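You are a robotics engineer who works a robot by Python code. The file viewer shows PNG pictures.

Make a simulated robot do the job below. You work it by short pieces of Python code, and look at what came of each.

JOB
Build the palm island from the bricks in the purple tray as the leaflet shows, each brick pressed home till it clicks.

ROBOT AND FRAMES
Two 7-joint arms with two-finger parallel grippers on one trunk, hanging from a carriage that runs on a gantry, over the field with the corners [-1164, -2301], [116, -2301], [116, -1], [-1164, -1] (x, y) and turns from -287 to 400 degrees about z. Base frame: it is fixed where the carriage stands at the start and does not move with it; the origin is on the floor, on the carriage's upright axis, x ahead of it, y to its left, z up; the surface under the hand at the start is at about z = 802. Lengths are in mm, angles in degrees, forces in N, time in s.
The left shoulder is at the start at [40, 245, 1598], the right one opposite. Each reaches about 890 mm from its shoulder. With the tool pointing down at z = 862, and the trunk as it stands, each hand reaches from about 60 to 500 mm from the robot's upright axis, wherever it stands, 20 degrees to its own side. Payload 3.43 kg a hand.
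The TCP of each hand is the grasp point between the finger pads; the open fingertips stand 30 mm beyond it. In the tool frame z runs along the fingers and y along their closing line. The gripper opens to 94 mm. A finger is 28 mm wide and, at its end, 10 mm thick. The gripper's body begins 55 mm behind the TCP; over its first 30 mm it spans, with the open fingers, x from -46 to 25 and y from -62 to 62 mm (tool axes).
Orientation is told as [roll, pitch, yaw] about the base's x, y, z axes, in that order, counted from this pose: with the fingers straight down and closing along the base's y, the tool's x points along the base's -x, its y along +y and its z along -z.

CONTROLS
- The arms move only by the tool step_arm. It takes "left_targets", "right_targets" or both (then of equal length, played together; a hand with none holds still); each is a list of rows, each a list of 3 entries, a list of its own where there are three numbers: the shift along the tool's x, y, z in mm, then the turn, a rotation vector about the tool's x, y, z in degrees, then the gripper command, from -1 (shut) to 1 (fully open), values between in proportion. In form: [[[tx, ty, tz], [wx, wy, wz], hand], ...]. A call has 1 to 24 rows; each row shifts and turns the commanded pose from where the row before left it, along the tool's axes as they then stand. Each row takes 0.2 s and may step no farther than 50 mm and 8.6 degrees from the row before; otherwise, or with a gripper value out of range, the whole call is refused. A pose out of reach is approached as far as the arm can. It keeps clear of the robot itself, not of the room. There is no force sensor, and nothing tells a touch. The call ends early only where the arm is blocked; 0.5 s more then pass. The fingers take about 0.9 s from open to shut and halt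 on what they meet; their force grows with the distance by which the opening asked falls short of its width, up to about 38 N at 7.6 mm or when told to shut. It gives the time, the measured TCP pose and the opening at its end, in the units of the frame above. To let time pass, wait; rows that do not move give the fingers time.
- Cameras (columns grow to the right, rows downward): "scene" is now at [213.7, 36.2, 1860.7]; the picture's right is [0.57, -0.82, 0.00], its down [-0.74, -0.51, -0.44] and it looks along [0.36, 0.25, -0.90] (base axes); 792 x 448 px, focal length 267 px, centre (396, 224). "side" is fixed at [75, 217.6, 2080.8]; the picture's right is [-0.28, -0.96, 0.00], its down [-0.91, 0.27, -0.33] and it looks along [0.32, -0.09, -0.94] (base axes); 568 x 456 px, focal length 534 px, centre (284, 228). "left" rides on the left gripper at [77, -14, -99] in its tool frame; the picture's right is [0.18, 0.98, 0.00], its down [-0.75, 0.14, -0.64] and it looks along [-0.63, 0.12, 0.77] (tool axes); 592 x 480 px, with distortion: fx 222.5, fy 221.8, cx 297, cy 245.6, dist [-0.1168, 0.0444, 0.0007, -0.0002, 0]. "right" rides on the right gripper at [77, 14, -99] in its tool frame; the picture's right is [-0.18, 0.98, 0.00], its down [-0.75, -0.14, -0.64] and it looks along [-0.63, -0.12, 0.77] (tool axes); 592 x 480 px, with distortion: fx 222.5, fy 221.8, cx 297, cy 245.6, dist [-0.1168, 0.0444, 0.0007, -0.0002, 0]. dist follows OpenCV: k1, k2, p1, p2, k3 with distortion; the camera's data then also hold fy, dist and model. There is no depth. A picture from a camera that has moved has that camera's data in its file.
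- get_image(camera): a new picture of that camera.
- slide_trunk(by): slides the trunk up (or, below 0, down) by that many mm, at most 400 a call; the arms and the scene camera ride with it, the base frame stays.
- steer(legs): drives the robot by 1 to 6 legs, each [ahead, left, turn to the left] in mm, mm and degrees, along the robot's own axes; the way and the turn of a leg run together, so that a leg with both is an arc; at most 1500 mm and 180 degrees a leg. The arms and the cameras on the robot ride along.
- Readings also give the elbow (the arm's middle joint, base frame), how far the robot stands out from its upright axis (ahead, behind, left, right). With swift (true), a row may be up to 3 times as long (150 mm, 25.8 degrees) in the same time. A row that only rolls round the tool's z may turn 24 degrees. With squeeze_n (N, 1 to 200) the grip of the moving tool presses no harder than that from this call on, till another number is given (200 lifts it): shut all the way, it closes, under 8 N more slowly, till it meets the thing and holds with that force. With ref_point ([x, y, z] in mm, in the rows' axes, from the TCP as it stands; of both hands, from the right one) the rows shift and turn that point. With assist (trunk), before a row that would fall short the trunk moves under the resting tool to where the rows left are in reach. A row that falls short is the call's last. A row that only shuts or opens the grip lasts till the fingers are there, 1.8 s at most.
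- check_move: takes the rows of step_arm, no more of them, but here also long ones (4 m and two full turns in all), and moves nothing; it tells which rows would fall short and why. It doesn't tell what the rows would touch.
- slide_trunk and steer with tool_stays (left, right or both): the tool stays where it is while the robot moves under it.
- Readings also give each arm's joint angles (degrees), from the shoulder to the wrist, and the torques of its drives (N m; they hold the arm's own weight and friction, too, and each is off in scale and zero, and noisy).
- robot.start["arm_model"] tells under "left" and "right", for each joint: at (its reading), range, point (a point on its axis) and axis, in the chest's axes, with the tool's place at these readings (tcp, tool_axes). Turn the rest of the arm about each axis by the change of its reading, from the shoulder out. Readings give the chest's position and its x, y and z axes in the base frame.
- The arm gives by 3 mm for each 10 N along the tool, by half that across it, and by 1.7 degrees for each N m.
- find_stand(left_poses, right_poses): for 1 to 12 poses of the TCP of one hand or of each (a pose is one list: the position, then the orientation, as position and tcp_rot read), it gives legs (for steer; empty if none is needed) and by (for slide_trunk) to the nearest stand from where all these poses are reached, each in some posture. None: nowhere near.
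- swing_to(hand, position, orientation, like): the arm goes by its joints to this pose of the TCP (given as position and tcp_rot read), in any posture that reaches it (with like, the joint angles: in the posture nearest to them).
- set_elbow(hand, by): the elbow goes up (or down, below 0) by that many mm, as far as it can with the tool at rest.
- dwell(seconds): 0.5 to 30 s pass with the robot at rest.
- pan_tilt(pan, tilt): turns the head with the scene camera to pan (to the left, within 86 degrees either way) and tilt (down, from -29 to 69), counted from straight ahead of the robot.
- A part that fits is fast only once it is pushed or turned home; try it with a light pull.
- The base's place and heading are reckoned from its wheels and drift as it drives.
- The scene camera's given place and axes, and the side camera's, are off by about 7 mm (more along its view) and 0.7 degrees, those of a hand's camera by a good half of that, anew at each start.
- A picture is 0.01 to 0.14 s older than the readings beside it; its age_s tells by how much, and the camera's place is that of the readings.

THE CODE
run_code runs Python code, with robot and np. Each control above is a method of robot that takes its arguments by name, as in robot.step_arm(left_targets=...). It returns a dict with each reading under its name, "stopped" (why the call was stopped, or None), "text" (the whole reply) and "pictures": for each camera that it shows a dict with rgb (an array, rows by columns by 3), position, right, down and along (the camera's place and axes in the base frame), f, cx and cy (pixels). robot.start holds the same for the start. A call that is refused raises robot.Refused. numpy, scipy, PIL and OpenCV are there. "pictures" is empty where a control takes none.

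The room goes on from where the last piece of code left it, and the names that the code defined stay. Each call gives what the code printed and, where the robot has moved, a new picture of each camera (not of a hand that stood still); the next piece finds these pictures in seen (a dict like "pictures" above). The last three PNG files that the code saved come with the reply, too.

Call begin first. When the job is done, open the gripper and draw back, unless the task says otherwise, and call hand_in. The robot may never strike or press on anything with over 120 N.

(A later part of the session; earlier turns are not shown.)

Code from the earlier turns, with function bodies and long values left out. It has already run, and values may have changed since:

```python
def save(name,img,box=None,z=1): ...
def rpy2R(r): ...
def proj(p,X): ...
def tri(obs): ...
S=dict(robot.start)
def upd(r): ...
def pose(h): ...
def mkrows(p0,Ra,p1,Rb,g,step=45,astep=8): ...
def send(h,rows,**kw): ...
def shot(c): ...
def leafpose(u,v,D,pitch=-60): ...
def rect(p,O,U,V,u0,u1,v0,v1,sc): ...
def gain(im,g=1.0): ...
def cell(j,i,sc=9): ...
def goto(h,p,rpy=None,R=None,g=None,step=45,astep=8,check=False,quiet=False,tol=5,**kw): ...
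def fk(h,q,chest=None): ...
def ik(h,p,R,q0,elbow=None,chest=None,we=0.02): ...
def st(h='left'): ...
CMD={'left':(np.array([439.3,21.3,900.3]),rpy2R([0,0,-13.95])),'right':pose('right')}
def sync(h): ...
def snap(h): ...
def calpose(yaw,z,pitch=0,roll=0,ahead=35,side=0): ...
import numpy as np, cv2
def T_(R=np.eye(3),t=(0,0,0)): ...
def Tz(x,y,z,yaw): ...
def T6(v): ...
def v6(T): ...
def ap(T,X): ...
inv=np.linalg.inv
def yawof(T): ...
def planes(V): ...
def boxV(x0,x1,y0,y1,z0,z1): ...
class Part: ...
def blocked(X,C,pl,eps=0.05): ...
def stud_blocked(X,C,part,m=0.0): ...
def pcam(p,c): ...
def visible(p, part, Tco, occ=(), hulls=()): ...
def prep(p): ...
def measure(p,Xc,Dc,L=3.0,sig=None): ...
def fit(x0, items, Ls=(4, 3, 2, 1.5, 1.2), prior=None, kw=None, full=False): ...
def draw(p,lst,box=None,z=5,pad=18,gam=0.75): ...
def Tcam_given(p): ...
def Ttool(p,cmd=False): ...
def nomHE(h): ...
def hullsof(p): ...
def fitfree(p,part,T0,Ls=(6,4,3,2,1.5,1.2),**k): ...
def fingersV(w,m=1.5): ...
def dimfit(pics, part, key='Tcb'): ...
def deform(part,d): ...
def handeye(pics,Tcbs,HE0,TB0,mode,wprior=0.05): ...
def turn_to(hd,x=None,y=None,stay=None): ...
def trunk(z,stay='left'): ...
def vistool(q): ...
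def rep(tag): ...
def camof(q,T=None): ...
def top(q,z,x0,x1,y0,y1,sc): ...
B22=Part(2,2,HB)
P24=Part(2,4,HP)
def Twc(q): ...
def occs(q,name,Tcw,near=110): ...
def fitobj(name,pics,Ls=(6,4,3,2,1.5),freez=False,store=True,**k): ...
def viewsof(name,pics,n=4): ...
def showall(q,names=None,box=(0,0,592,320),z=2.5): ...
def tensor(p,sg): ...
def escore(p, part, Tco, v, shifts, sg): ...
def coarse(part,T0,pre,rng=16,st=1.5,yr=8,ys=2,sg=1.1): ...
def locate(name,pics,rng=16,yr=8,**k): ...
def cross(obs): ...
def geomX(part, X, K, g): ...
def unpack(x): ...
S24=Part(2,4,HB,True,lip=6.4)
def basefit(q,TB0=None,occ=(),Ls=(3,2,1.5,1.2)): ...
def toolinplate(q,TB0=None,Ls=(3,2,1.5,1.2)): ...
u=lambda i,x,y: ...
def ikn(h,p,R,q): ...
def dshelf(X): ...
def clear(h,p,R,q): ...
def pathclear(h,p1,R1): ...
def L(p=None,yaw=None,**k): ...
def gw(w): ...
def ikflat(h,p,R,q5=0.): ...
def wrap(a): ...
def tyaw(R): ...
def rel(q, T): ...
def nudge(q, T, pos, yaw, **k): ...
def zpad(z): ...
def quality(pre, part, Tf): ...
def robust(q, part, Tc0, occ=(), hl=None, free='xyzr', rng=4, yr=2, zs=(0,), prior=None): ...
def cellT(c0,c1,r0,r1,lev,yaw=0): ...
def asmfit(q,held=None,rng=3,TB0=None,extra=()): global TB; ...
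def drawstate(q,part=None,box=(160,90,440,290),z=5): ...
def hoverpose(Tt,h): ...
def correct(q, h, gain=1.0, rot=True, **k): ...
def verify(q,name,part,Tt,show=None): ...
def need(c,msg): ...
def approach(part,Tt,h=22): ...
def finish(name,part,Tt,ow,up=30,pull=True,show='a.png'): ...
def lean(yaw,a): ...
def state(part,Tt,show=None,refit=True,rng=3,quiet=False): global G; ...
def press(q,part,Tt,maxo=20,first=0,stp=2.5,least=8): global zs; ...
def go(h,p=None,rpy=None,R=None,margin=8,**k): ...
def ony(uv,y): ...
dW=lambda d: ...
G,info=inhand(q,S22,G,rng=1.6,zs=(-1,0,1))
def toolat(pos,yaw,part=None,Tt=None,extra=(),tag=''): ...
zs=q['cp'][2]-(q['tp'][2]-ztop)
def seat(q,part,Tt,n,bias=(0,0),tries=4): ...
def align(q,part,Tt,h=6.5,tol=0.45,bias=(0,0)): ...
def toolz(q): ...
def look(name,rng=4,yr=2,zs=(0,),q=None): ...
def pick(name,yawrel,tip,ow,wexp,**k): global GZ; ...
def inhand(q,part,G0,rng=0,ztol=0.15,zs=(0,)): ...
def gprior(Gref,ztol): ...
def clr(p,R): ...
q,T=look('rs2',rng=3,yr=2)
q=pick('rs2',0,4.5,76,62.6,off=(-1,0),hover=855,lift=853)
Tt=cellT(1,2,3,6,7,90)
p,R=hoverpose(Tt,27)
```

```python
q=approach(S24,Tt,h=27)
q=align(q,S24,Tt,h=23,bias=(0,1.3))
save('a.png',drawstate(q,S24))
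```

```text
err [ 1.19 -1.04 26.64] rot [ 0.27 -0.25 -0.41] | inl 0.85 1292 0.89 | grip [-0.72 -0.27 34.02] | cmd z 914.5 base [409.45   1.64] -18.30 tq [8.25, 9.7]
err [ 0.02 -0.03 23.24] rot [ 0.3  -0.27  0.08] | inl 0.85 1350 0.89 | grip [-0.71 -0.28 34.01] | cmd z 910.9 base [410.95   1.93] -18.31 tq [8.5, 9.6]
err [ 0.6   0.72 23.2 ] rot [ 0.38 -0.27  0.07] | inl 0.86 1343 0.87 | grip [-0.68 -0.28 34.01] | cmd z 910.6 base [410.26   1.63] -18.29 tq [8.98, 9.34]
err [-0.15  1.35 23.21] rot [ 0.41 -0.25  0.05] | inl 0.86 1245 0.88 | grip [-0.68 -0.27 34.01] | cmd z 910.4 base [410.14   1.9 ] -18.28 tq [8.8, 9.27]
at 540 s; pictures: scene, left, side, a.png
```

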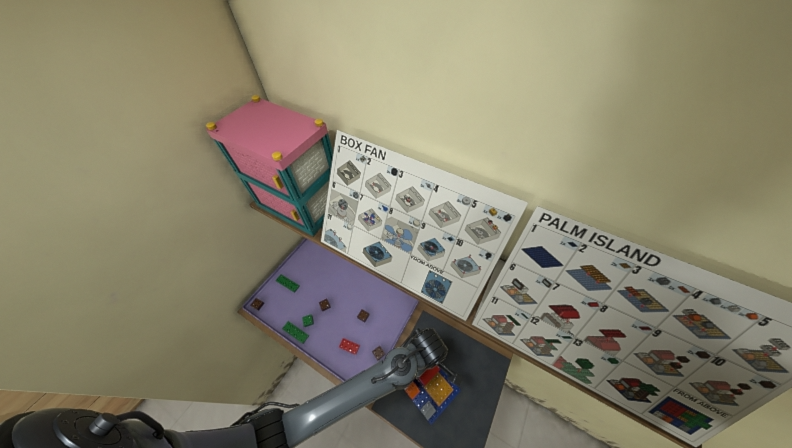

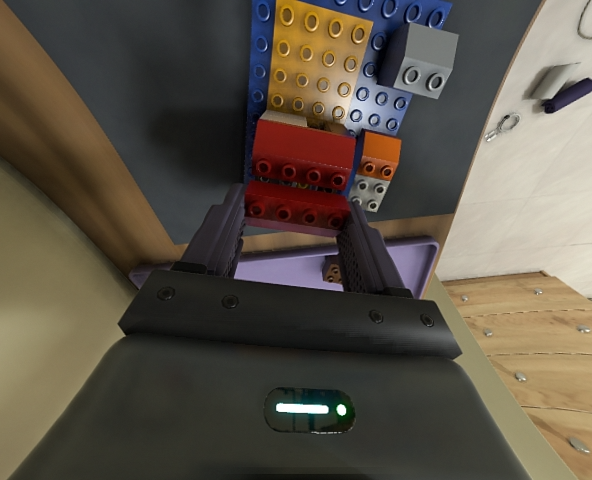

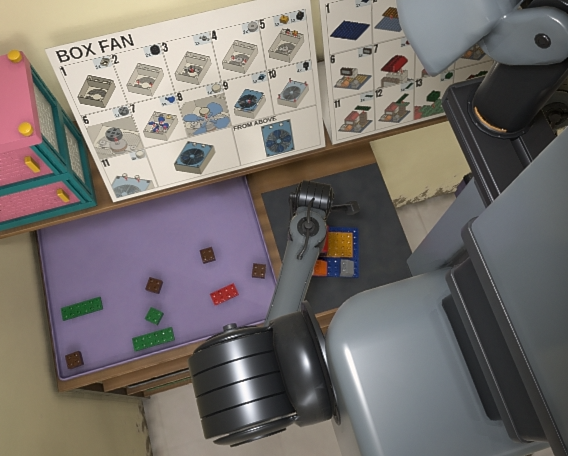

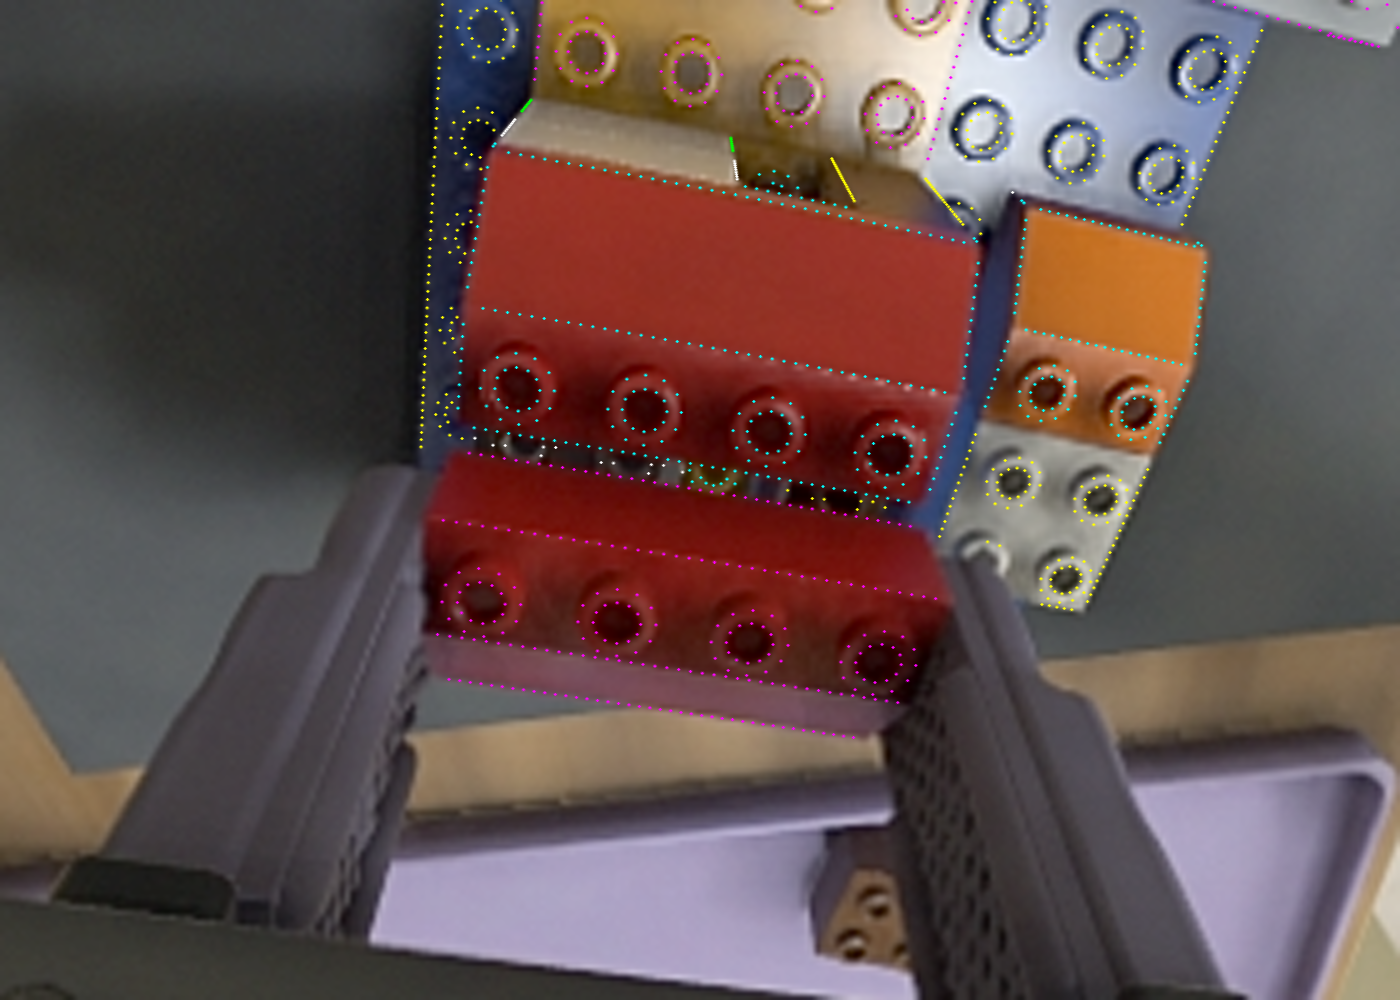

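```python
L(CMD['left'][0]-[0,0,9],hold=2,quiet=True,step=4);q=state(S24,Tt,rng=1.5)
need(q['d'][2]<15.5,'hung on neighbour')
q=align(q,S24,Tt,h=6.5,bias=(0,0.25),tol=0.4)
ok,q=seat(q,S24,Tt,6,bias=(0,0.2))
print(ok)
save('a.png',drawstate(q,S24))
```

```text
err [ 0.6   0.57 13.5 ] rot [ 0.61 -0.28  0.04] | inl 0.85 1169 0.89 | grip [-0.55 -0.27 34.  ] | cmd z 901.4 base [409.62   2.19] -18.28 tq [8.31, 9.61]
err [-0.28  1.27  8.8 ] rot [-0.18 -0.35  0.12] | inl 0.82 1292 0.93 | grip [-0.52 -0.28 34.  ] | cmd z 897.4 base [411.48   2.15] -18.27 tq [8.46, 9.66]
err [-0.34  1.16  6.99] rot [-0.14 -0.29  0.06] | inl 0.85 1174 0.93 | grip [-0.53 -0.27 34.  ] | cmd z 895.1 base [410.19   1.59] -18.31 tq [8.79, 9.34]
err [-0.23  1.1   7.18] rot [-0.09 -0.33  0.06] | inl 0.86 1181 0.92 | grip [-0.52 -0.27 34.  ] | cmd z 894.7 base [410.17   1.62] -18.32 tq [8.6, 9.29]
err [0.45 0.44 6.12] rot [-0.1  -0.33  0.06] | inl 0.84 1160 0.93 | grip [-0.53 -0.31 34.  ] | cmd z 894.0 base [409.01   2.23] -18.31 tq [8.64, 9.5]
err [-0.02  0.02  6.03] rot [-0.16 -0.32  0.02] | inl 0.84 1207 0.94 | grip [-0.55 -0.27 34.  ] | cmd z 894.3 base [410.85   1.71] -18.27 tq [8.21, 9.19]
err [0.1  0.34 3.66] rot [-0.18 -0.33 -0.06] | inl 0.84 1149 0.95 | grip [-0.59 -0.31 34.  ] | cmd z 890.3 base [408.61   0.9 ] -18.15 tq [8.36, 8.76]
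  0.0 err [0.13 0.35 3.19] rot [-0.21 -0.3  -0.07] | inl 0.84 1231 0.96 | grip [-0.58 -0.31 34.  ] | cmd z 888.3 base [408.72   0.93] -18.14 tq [7.83, 7.69]
 -2.5 err [0.14 0.35 2.54] rot [-0.25 -0.27 -0.09] | inl 0.84 1263 0.96 | grip [-0.6 -0.3 34. ] | cmd z 885.8 base [410.11   1.99] -18.14 tq [6.52, 5.99]
 -5.0 err [0.17 0.37 0.24] rot [-0.41 -0.22 -0.14] | inl 0.86 1150 0.94 | grip [-0.74 -0.3  34.01] | cmd z 883.3 base [409.81   2.24] -18.13 tq [7.13, 5.84]
 -8.0 err [0.18 0.38 0.2 ] rot [-0.25 -0.22 -0.12] | inl 0.86 1154 0.93 | grip [-0.76 -0.31 34.01] | cmd z 880.3 base [409.87   2.33] -18.24 tq [6.31, 3.88]
eased err [0.18 0.38 0.2 ] rot [-0.27 -0.22 -0.15] | inl 0.86 1157 0.95 | grip [-0.77 -0.28 34.02] | cmd z 888.0 base [409.83   2.3 ] -18.23 tq [8.49, 9.03]
CLICK
True
at 550 s; pictures: scene, left, side, a.png
```

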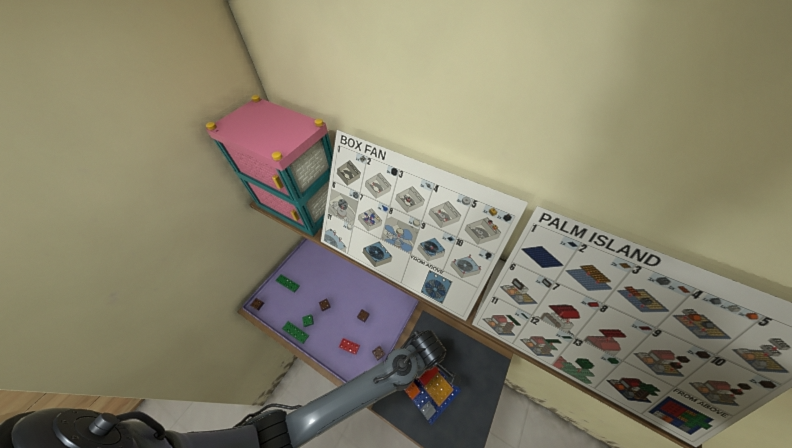

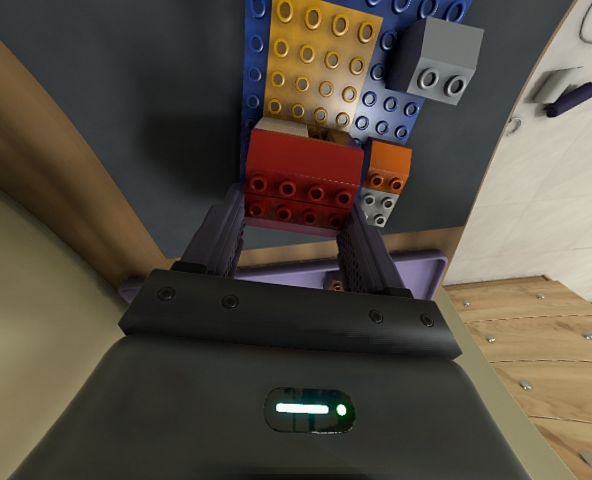

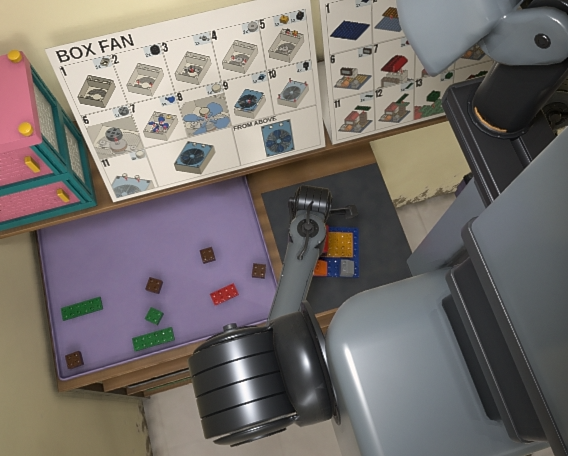

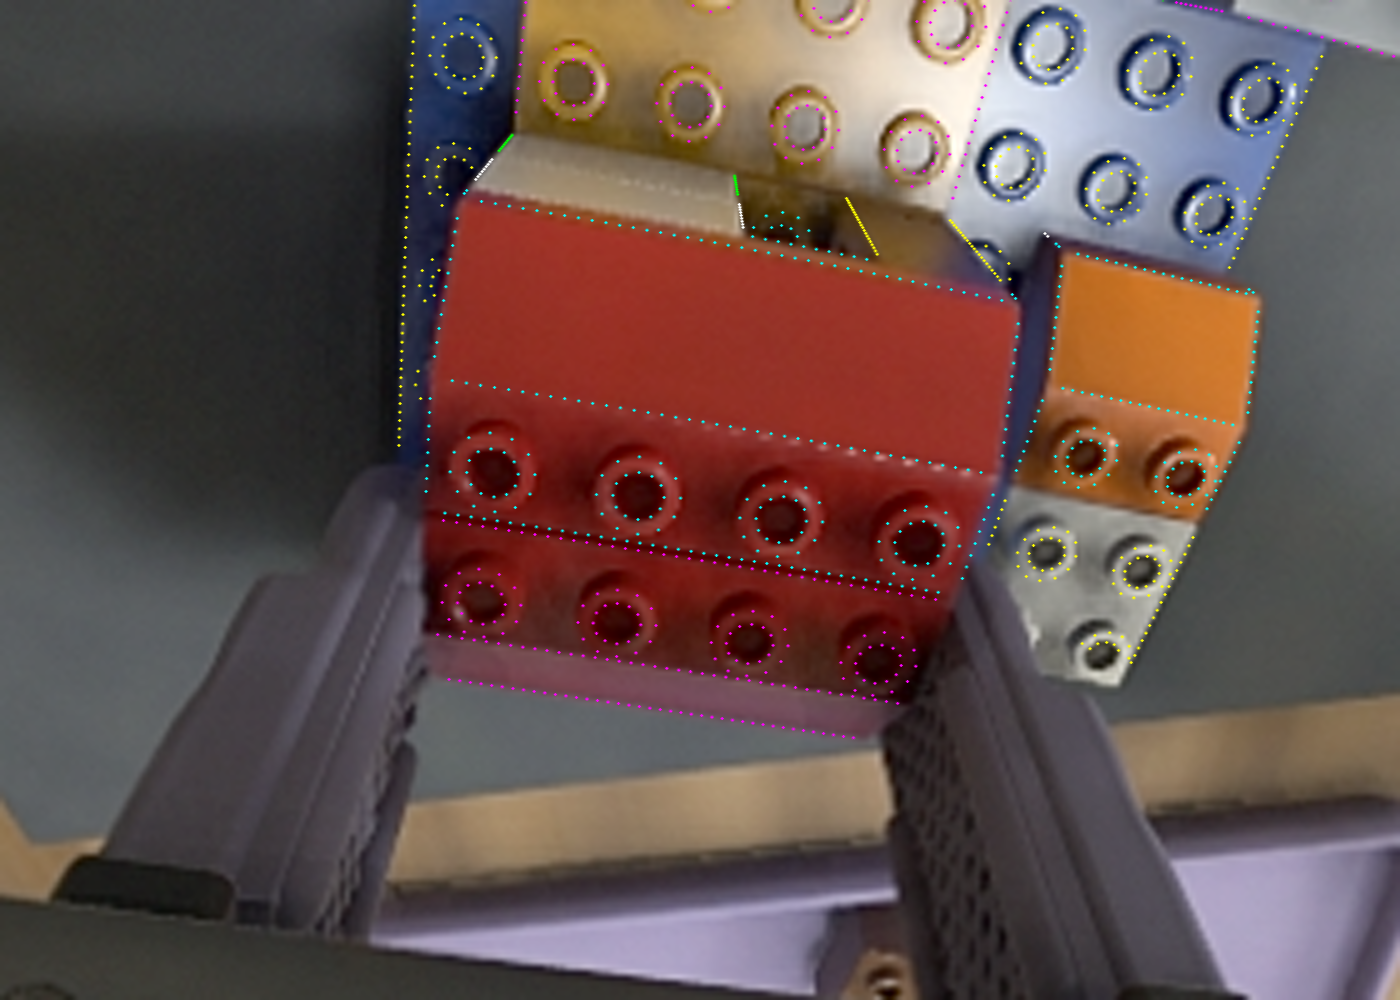

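```python
finish('rs2',S24,Tt,74,up=32,pull=False,show='b.png')
L([420,60,925],None,quiet=True)
L([380,270,915],99.3,g=gw(38),quiet=True)
q=pick('rp',90,7.2,38,24.4,hover=866,lift=875)
print(inv(G)[:3,3], S['left_joint angles'])
```

```text
verify rs2 err [-0.03  0.81 -1.  ] [-0.46  0.19 -0.06] inl 0.87 0.99 0.85
rp tool in part [-0.44  0.02 61.7 ] 90.0 inl 0.96 qual 0.82 231 dz -0.0 w 37.7
rp tool in part [ 0.77  0.59 43.06] 90.03 inl 0.95 qual 0.78 219 dz -0.1 w 37.7
rp tool in part [-0.15 -0.13 38.45] 89.98 inl 0.96 qual 0.78 217 dz -0.0 w 37.7
rp tool in part [-0.42 -0.67 36.37] 89.96 inl 0.95 qual 0.76 210 dz -0.1 w 37.7
rp tool in part [ 0.39 -0.55 36.4 ] 89.58 inl 0.93 qual 0.7 141 dz -0.0 w 24.4
  held: tool in part [ 0.33 -0.7  36.45] [ 0.06 -0.09 89.6 ] inl 0.93 qual 0.66 w 24.4
[ 0.33 -0.7  36.45] [-18.8, -3.8, 5.3, 98.2, 9.3, -79.1, 84.0]
at 559 s; pictures: scene, left, side, b.png, a.png
```

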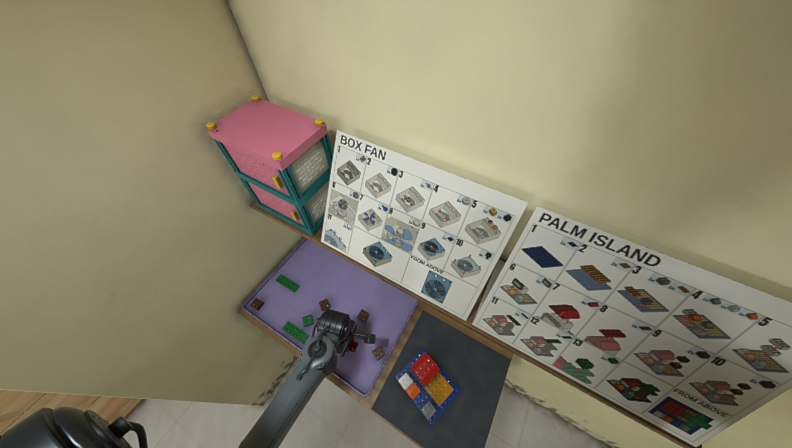

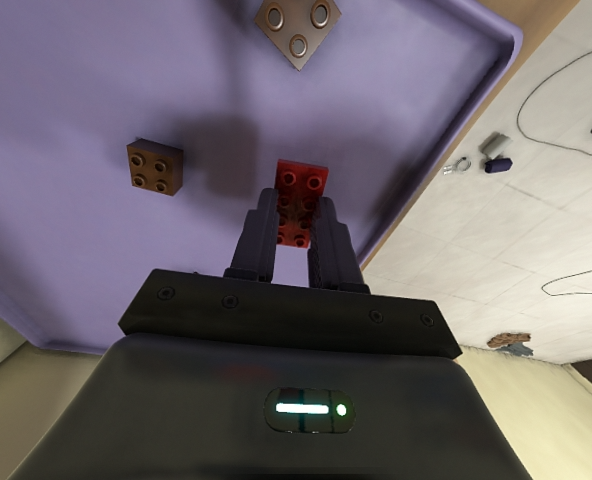

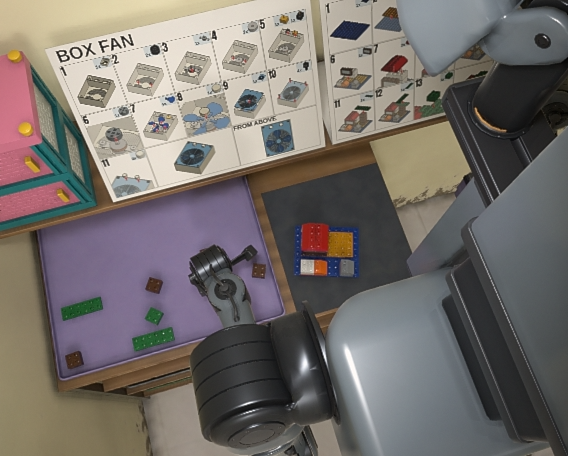

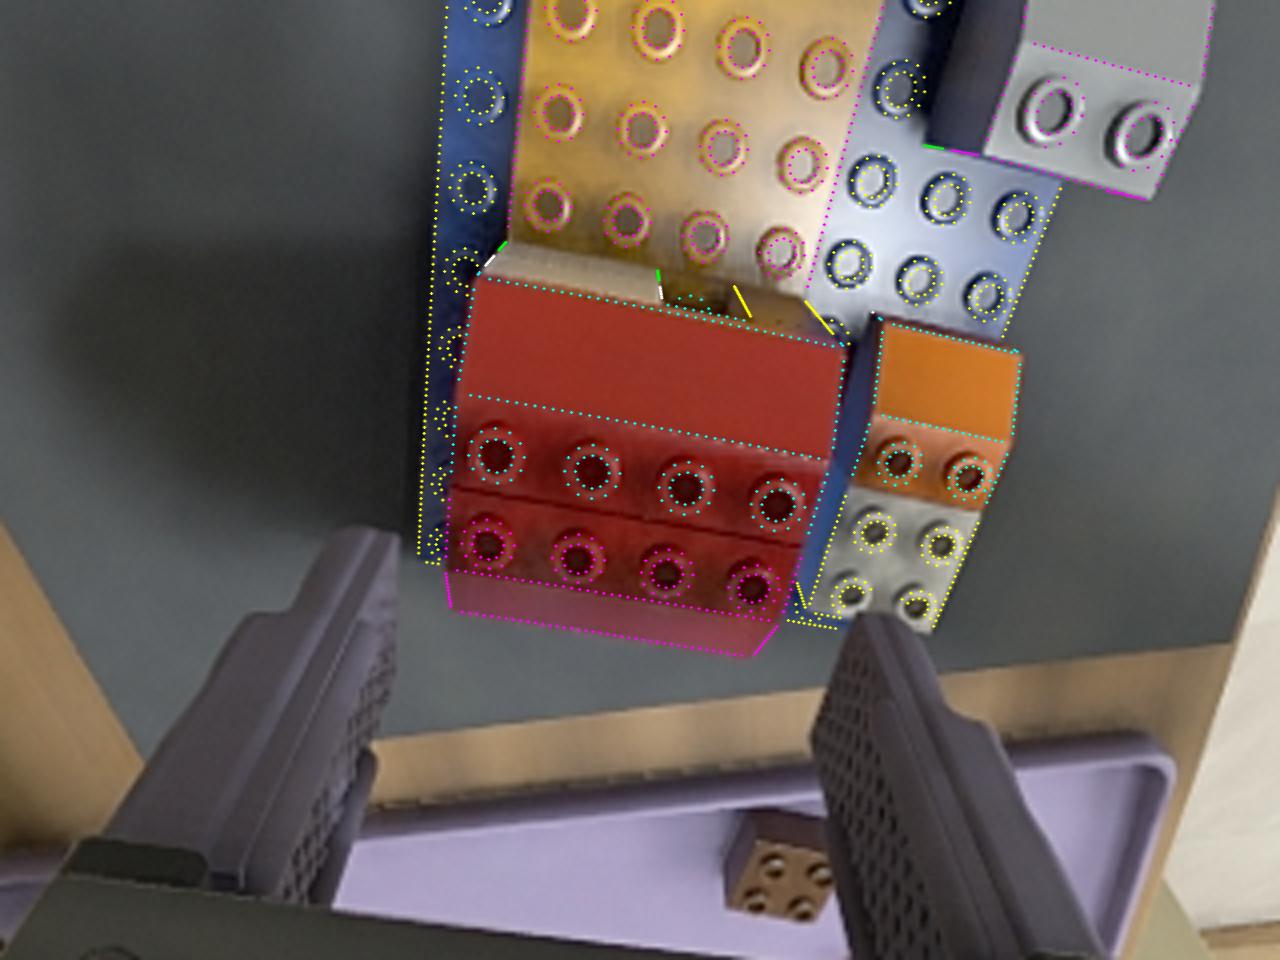

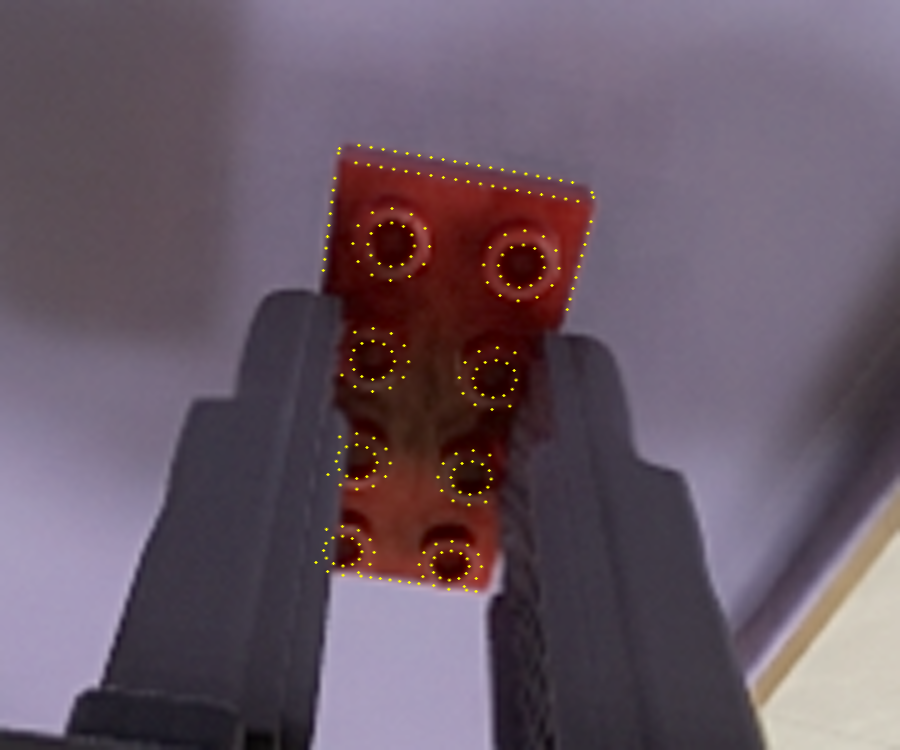

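```python
L([375,270,935],None,quiet=True)
Tt=cellT(2,3,3,6,10,-90)
p,R=hoverpose(Tt,20);print(p,tyaw(R))
L([400,140,935],tyaw(R))
print(clr([p[0],p[1],935],rpy2R([0,0,tyaw(R)])))
q=approach(P24,Tt,h=20)
q=align(q,P24,Tt)
save('a.png',drawstate(q,P24))
```

```text
[435.25  26.81 929.15] -18.751926354555792
left [401.6, 139.1, 934.8] [0.0, 0.0, -18.9] 24.4 err [ 1.6 -0.9 -0.2]
(array([ 21.9, 423.6]), 0.0, array([  1.,  -0., -29.,  89., -25., -90.,  35.]))
err [-0.39  0.71 18.94] rot [ 0.05 -0.48 -0.19] | inl 0.92 1354 0.86 | grip [ 0.28 -0.63 36.79] | cmd z 929.2 base [411.25   2.67] -18.19 tq [8.74, 9.63]
err [-0.84 -0.23 10.02] rot [-0.34 -0.17 -0.31] | inl 0.92 1277 0.86 | grip [ 0.26 -0.65 36.95] | cmd z 919.7 base [411.29   1.11] -18.26 tq [9.58, 8.96]
err [-0.3  -0.02  6.82] rot [-0.3  -0.2  -0.19] | inl 0.91 1381 0.86 | grip [ 0.31 -0.81 37.14] | cmd z 916.2 base [411.72   1.29] -18.28 tq [8.82, 9.6]
at 566 s; pictures: scene, left, side, a.png
```

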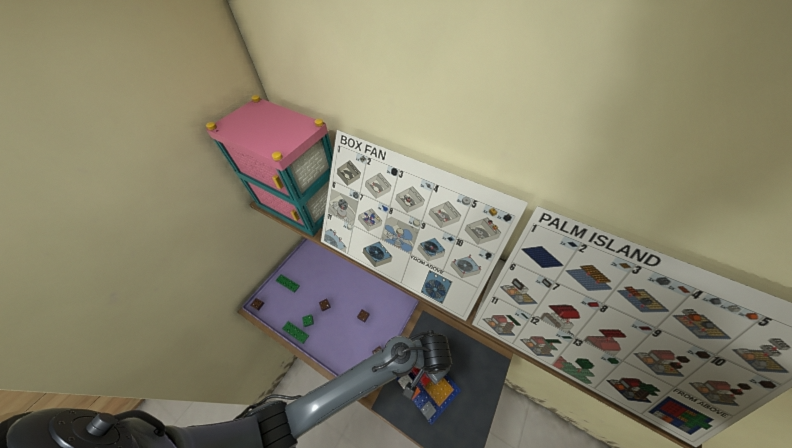

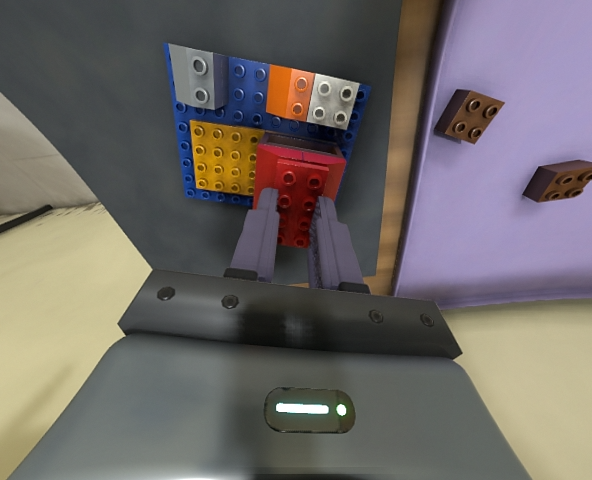

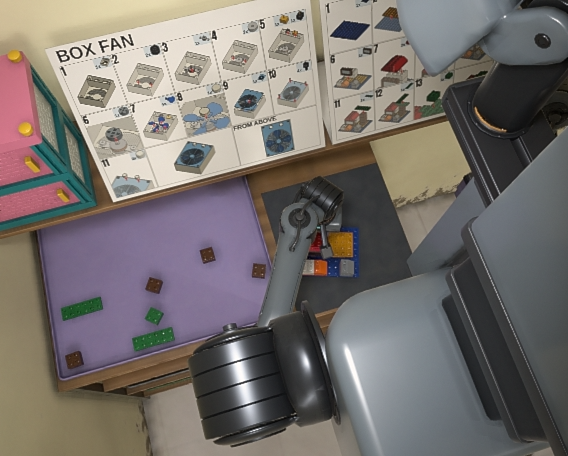

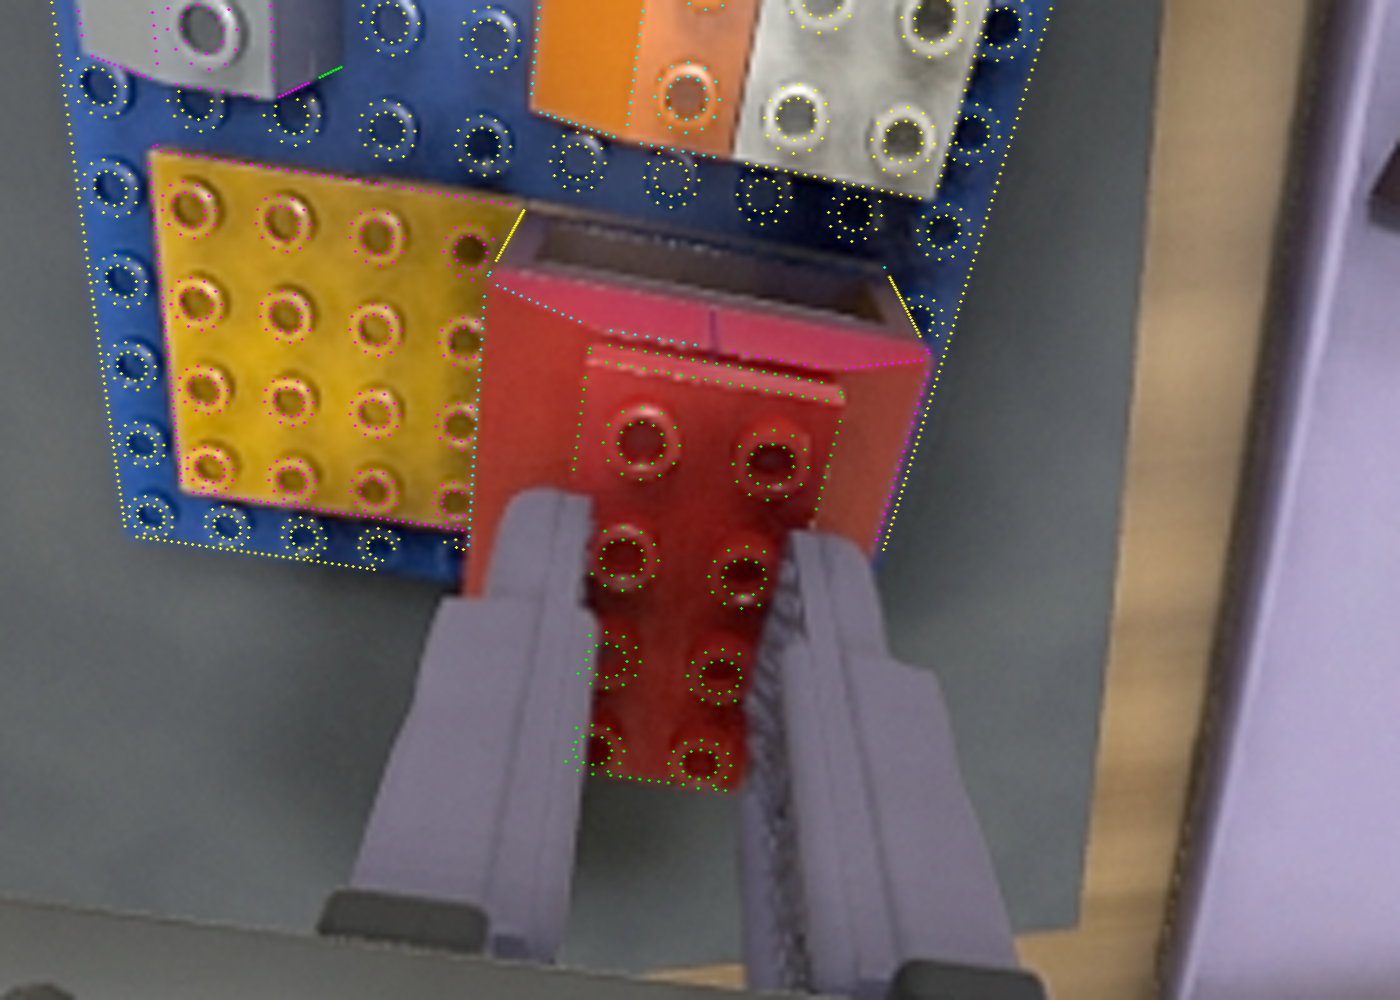

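```python
ok,q=seat(q,P24,Tt,8)
print(ok)
save('a.png',drawstate(q,P24))
```

```text
err [0.51 0.24 2.93] rot [-0.3  -0.19 -0.14] | inl 0.92 1288 0.84 | grip [ 0.32 -0.88 37.29] | cmd z 911.4 base [410.62   1.77] -18.33 tq [8.49, 7.92]
  0.0 err [0.47 0.15 2.6 ] rot [-0.13 -0.31 -0.1 ] | inl 0.9 1306 0.86 | grip [ 0.3  -0.73 37.29] | cmd z 909.4 base [410.84   1.59] -18.22 tq [8.13, 7.32]
 -2.5 err [0.48 0.07 2.4 ] rot [-0.09 -0.31 -0.07] | inl 0.89 1316 0.86 | grip [ 0.31 -0.74 37.3 ] | cmd z 906.9 base [411.41   0.15] -18.23 tq [8.02, 4.94]
 -5.0 err [0.39 0.09 0.04] rot [-0.18 -0.09 -0.08] | inl 0.89 1306 0.86 | grip [ 0.3  -0.59 37.12] | cmd z 904.4 base [410.77   1.49] -18.26 tq [7.12, 4.81]
 -8.0 err [ 0.26  0.02 -0.22] rot [-0.01 -0.29 -0.06] | inl 0.9 1302 0.88 | grip [ 0.27 -0.44 36.9 ] | cmd z 901.4 base [411.08   1.73] -18.23 tq [6.62, 3.19]
eased err [ 0.17  0.03 -0.06] rot [-0.04 -0.27 -0.08] | inl 0.91 1296 0.89 | grip [ 0.26 -0.39 36.76] | cmd z 908.4 base [411.08   1.75] -18.23 tq [9.07, 8.2]
CLICK
True
at 572 s; pictures: scene, left, side, a.png
```

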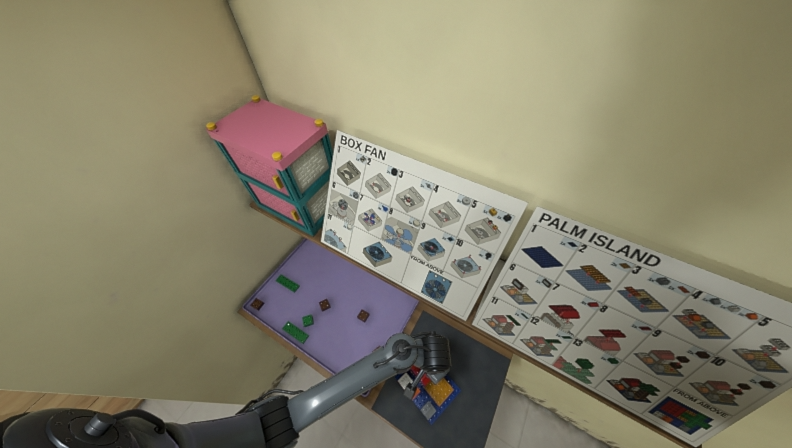

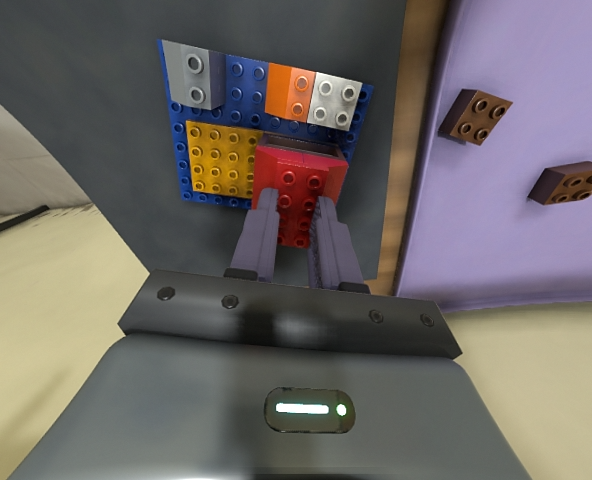

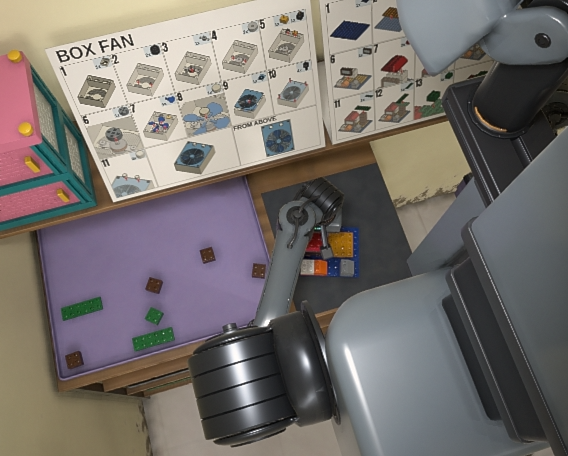

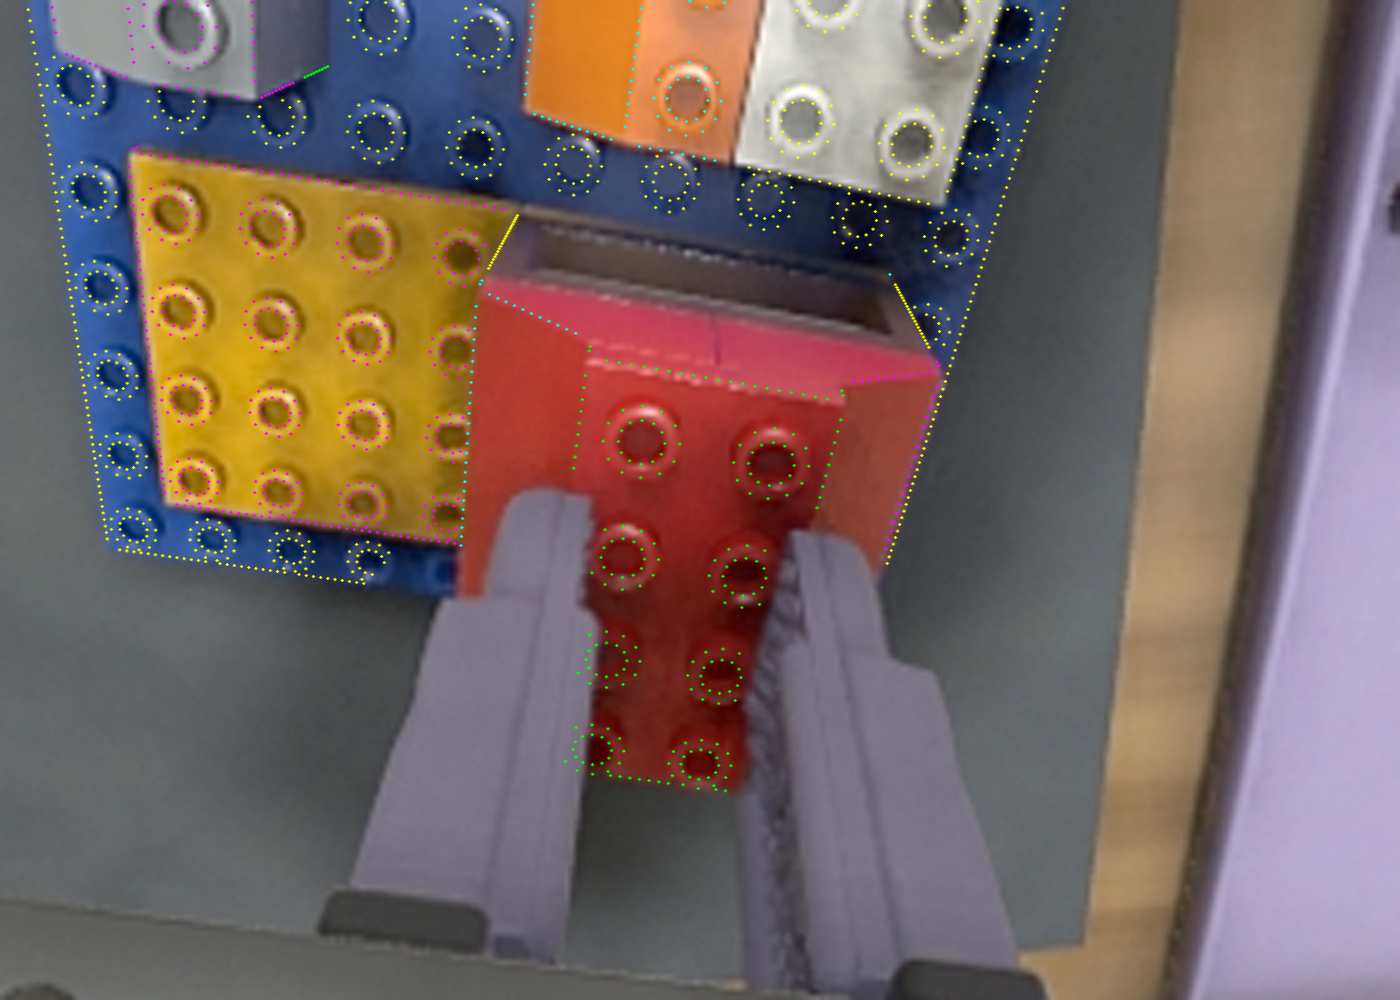

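```python
xy=CMD['left'][0][:2]
L(np.r_[xy,zs-14],hold=3,quiet=True,tol=25,step=3);q=state(P24,Tt,rng=1.5)
L(np.r_[xy,zs-0.5],hold=2,quiet=True,tol=8,step=5);q=state(P24,Tt,rng=1.5)
finish('rp',P24,Tt,38,up=25,pull=False,show='b.png')
L([410,140,935],None,quiet=True)
L([430,280,900],1.2,g=gw(43),quiet=True)
trunk(1445)
L([440,285,872],1.2,quiet=True)
q=pick('bB',0,7,43,30.6)
print(inv(G)[:3,3], S['left_joint angles'])
```

```text
err [ 0.22 -0.02 -0.26] rot [-0.11 -0.3  -0.13] | inl 0.89 1365 0.86 | grip [ 0.23 -0.34 36.63] | cmd z 894.9 base [410.67   0.69] -18.31 tq [3.79, -1.7]
err [ 0.14 -0.   -0.09] rot [-0.11 -0.29 -0.12] | inl 0.91 1276 0.86 | grip [ 0.22 -0.31 36.53] | cmd z 908.4 base [410.82   0.61] -18.30 tq [8.64, 8.16]
verify rp err [ 1.38  0.06 -2.22] [ 0.11 -1.47 -0.4 ] inl 0.92 0.88 0.65
trunk [70.7, -0.6, 1445.8] [427.8, 279.9, 900.4] [-9.4, -4.9, 16.7, 102.8, -39.2, -93.0, 23.2]
bB tool in part [ 0.86  0.88 62.83] 0.2 inl 0.87 qual 0.72 140 dz -0.0 w 42.5
bB tool in part [-1.18 -0.62 56.45] -0.34 inl 0.89 qual 0.72 138 dz 0.0 w 42.5
bB tool in part [ 0.74 -0.19 35.72] -0.14 inl 0.84 qual 0.65 126 dz -0.1 w 42.5
bB tool in part [ 1.33  0.29 36.65] 0.14 inl 0.76 qual 0.57 118 dz -0.2 w 42.5
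bB tool in part [ 1.44 -0.12 36.52] -0.04 inl 0.72 qual 0.58 95 dz -0.1 w 30.4
  held: tool in part [ 1.41 -0.2  36.57] [-0.05 -0.03 -0.26] inl 0.7 qual 0.56 w 30.4
[ 1.41 -0.2  36.57] [-1.1, 0.8, 12.5, 89.6, -35.4, -88.4, 24.3]
at 587 s; pictures: scene, right, left, side, b.png, a.png
```

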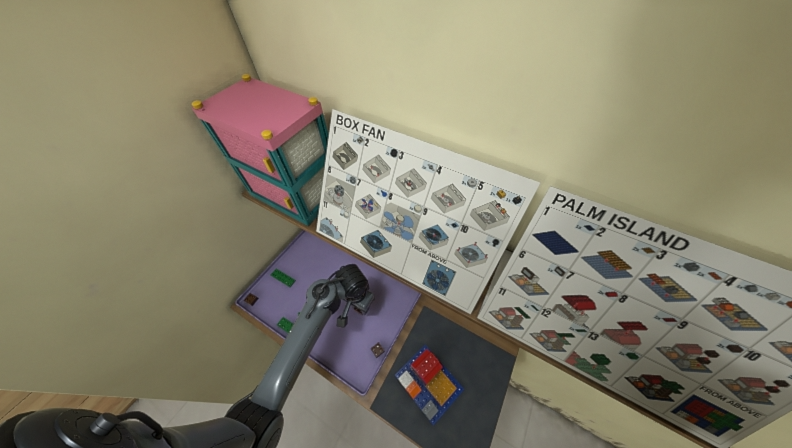

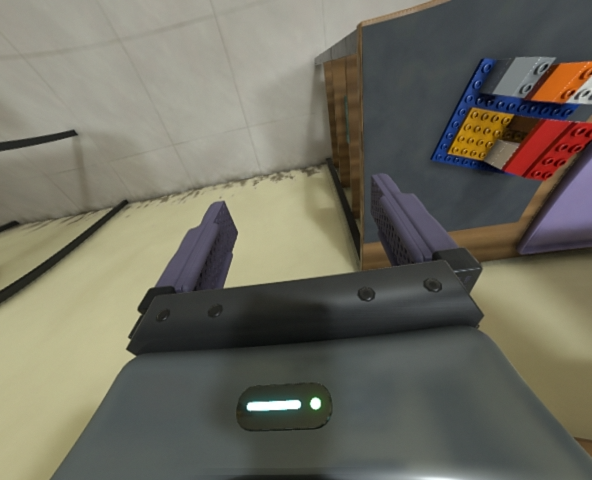

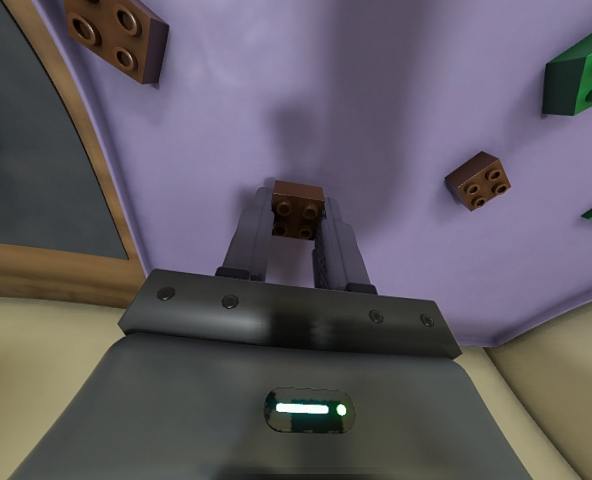

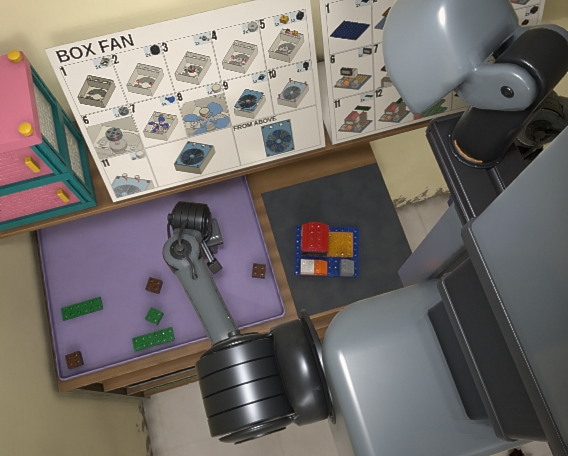

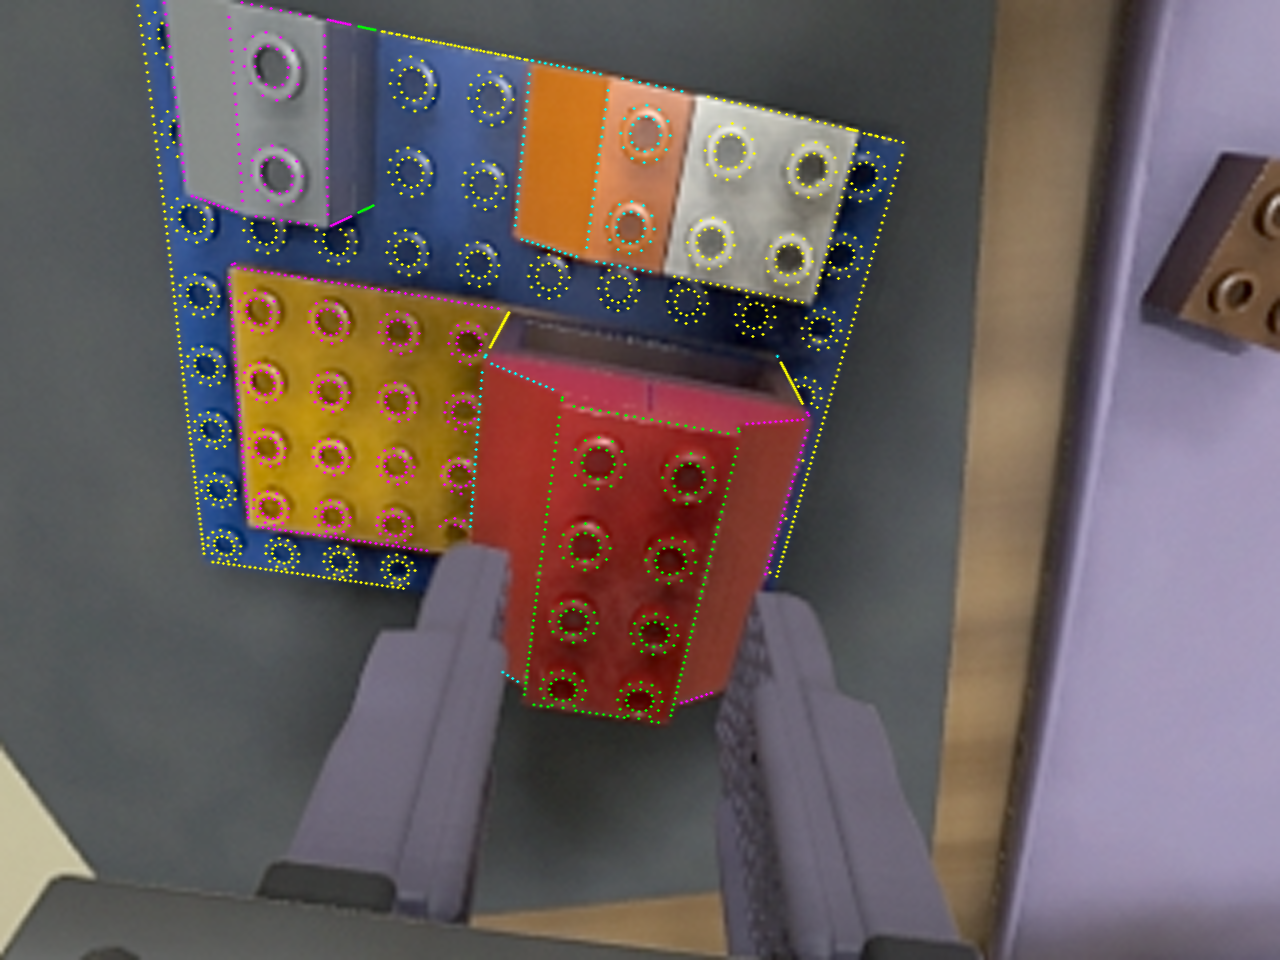

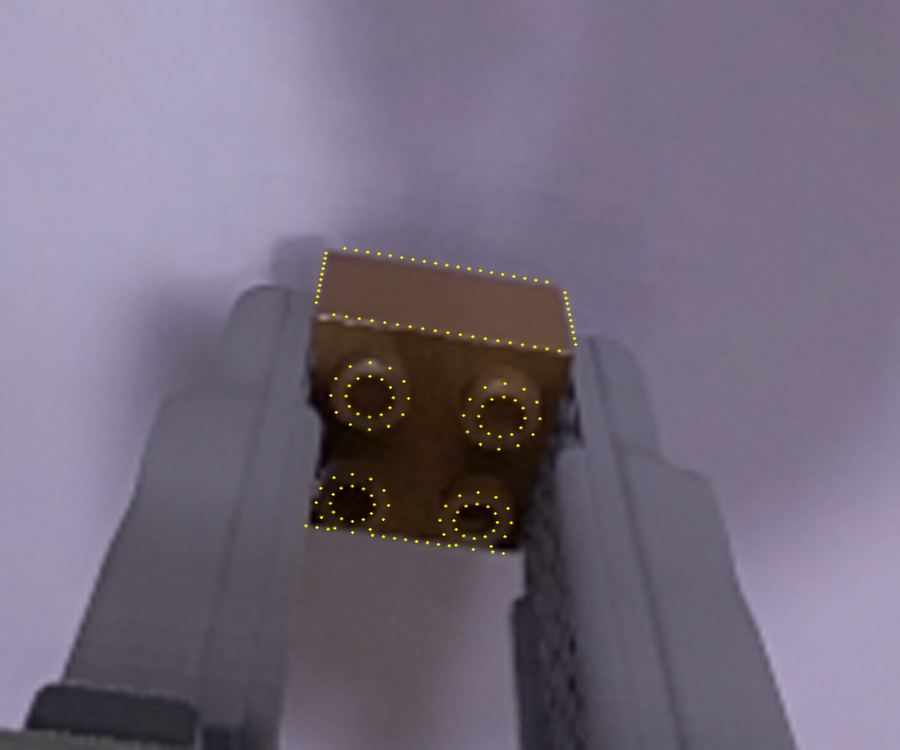

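```python
L([420,270,876],None,quiet=True)
trunk(1495)
L([400,250,935],-10,quiet=True)
Tt=cellT(7,8,4,5,1,0)
p,R=hoverpose(Tt,22);print(p,tyaw(R))
q=approach(B22,Tt,h=22)
q=align(q,B22,Tt)
save('a.png',drawstate(q,B22))
```

```text
trunk [68.8, 0.1, 1489.4] [419.5, 268.6, 875.1] [-10.7, 4.7, 5.5, 91.5, -32.8, -79.7, 29.2]
[413.16 -48.88 873.67] -18.393057165622256
err [ 0.51  1.07 22.39] rot [-0.04 -0.42 -0.26] | inl 0.88 982 0.8 | grip [ 1.49 -0.14 36.59] | cmd z 873.7 base [411.04   0.99] -18.23 tq [9.4, 9.11]
err [-0.13 -0.02  9.53] rot [ 0.03 -0.32  0.27] | inl 0.85 893 0.86 | grip [ 1.51 -0.15 36.59] | cmd z 860.8 base [411.97   1.75] -18.33 tq [9.58, 9.1]
err [-0.04 -0.1   6.54] rot [ 0.01 -0.31  0.23] | inl 0.85 899 0.82 | grip [ 1.5  -0.14 36.59] | cmd z 857.8 base [411.13   2.05] -18.33 tq [9.92, 8.98]
at 595 s; pictures: scene, right, left, side, a.png
```

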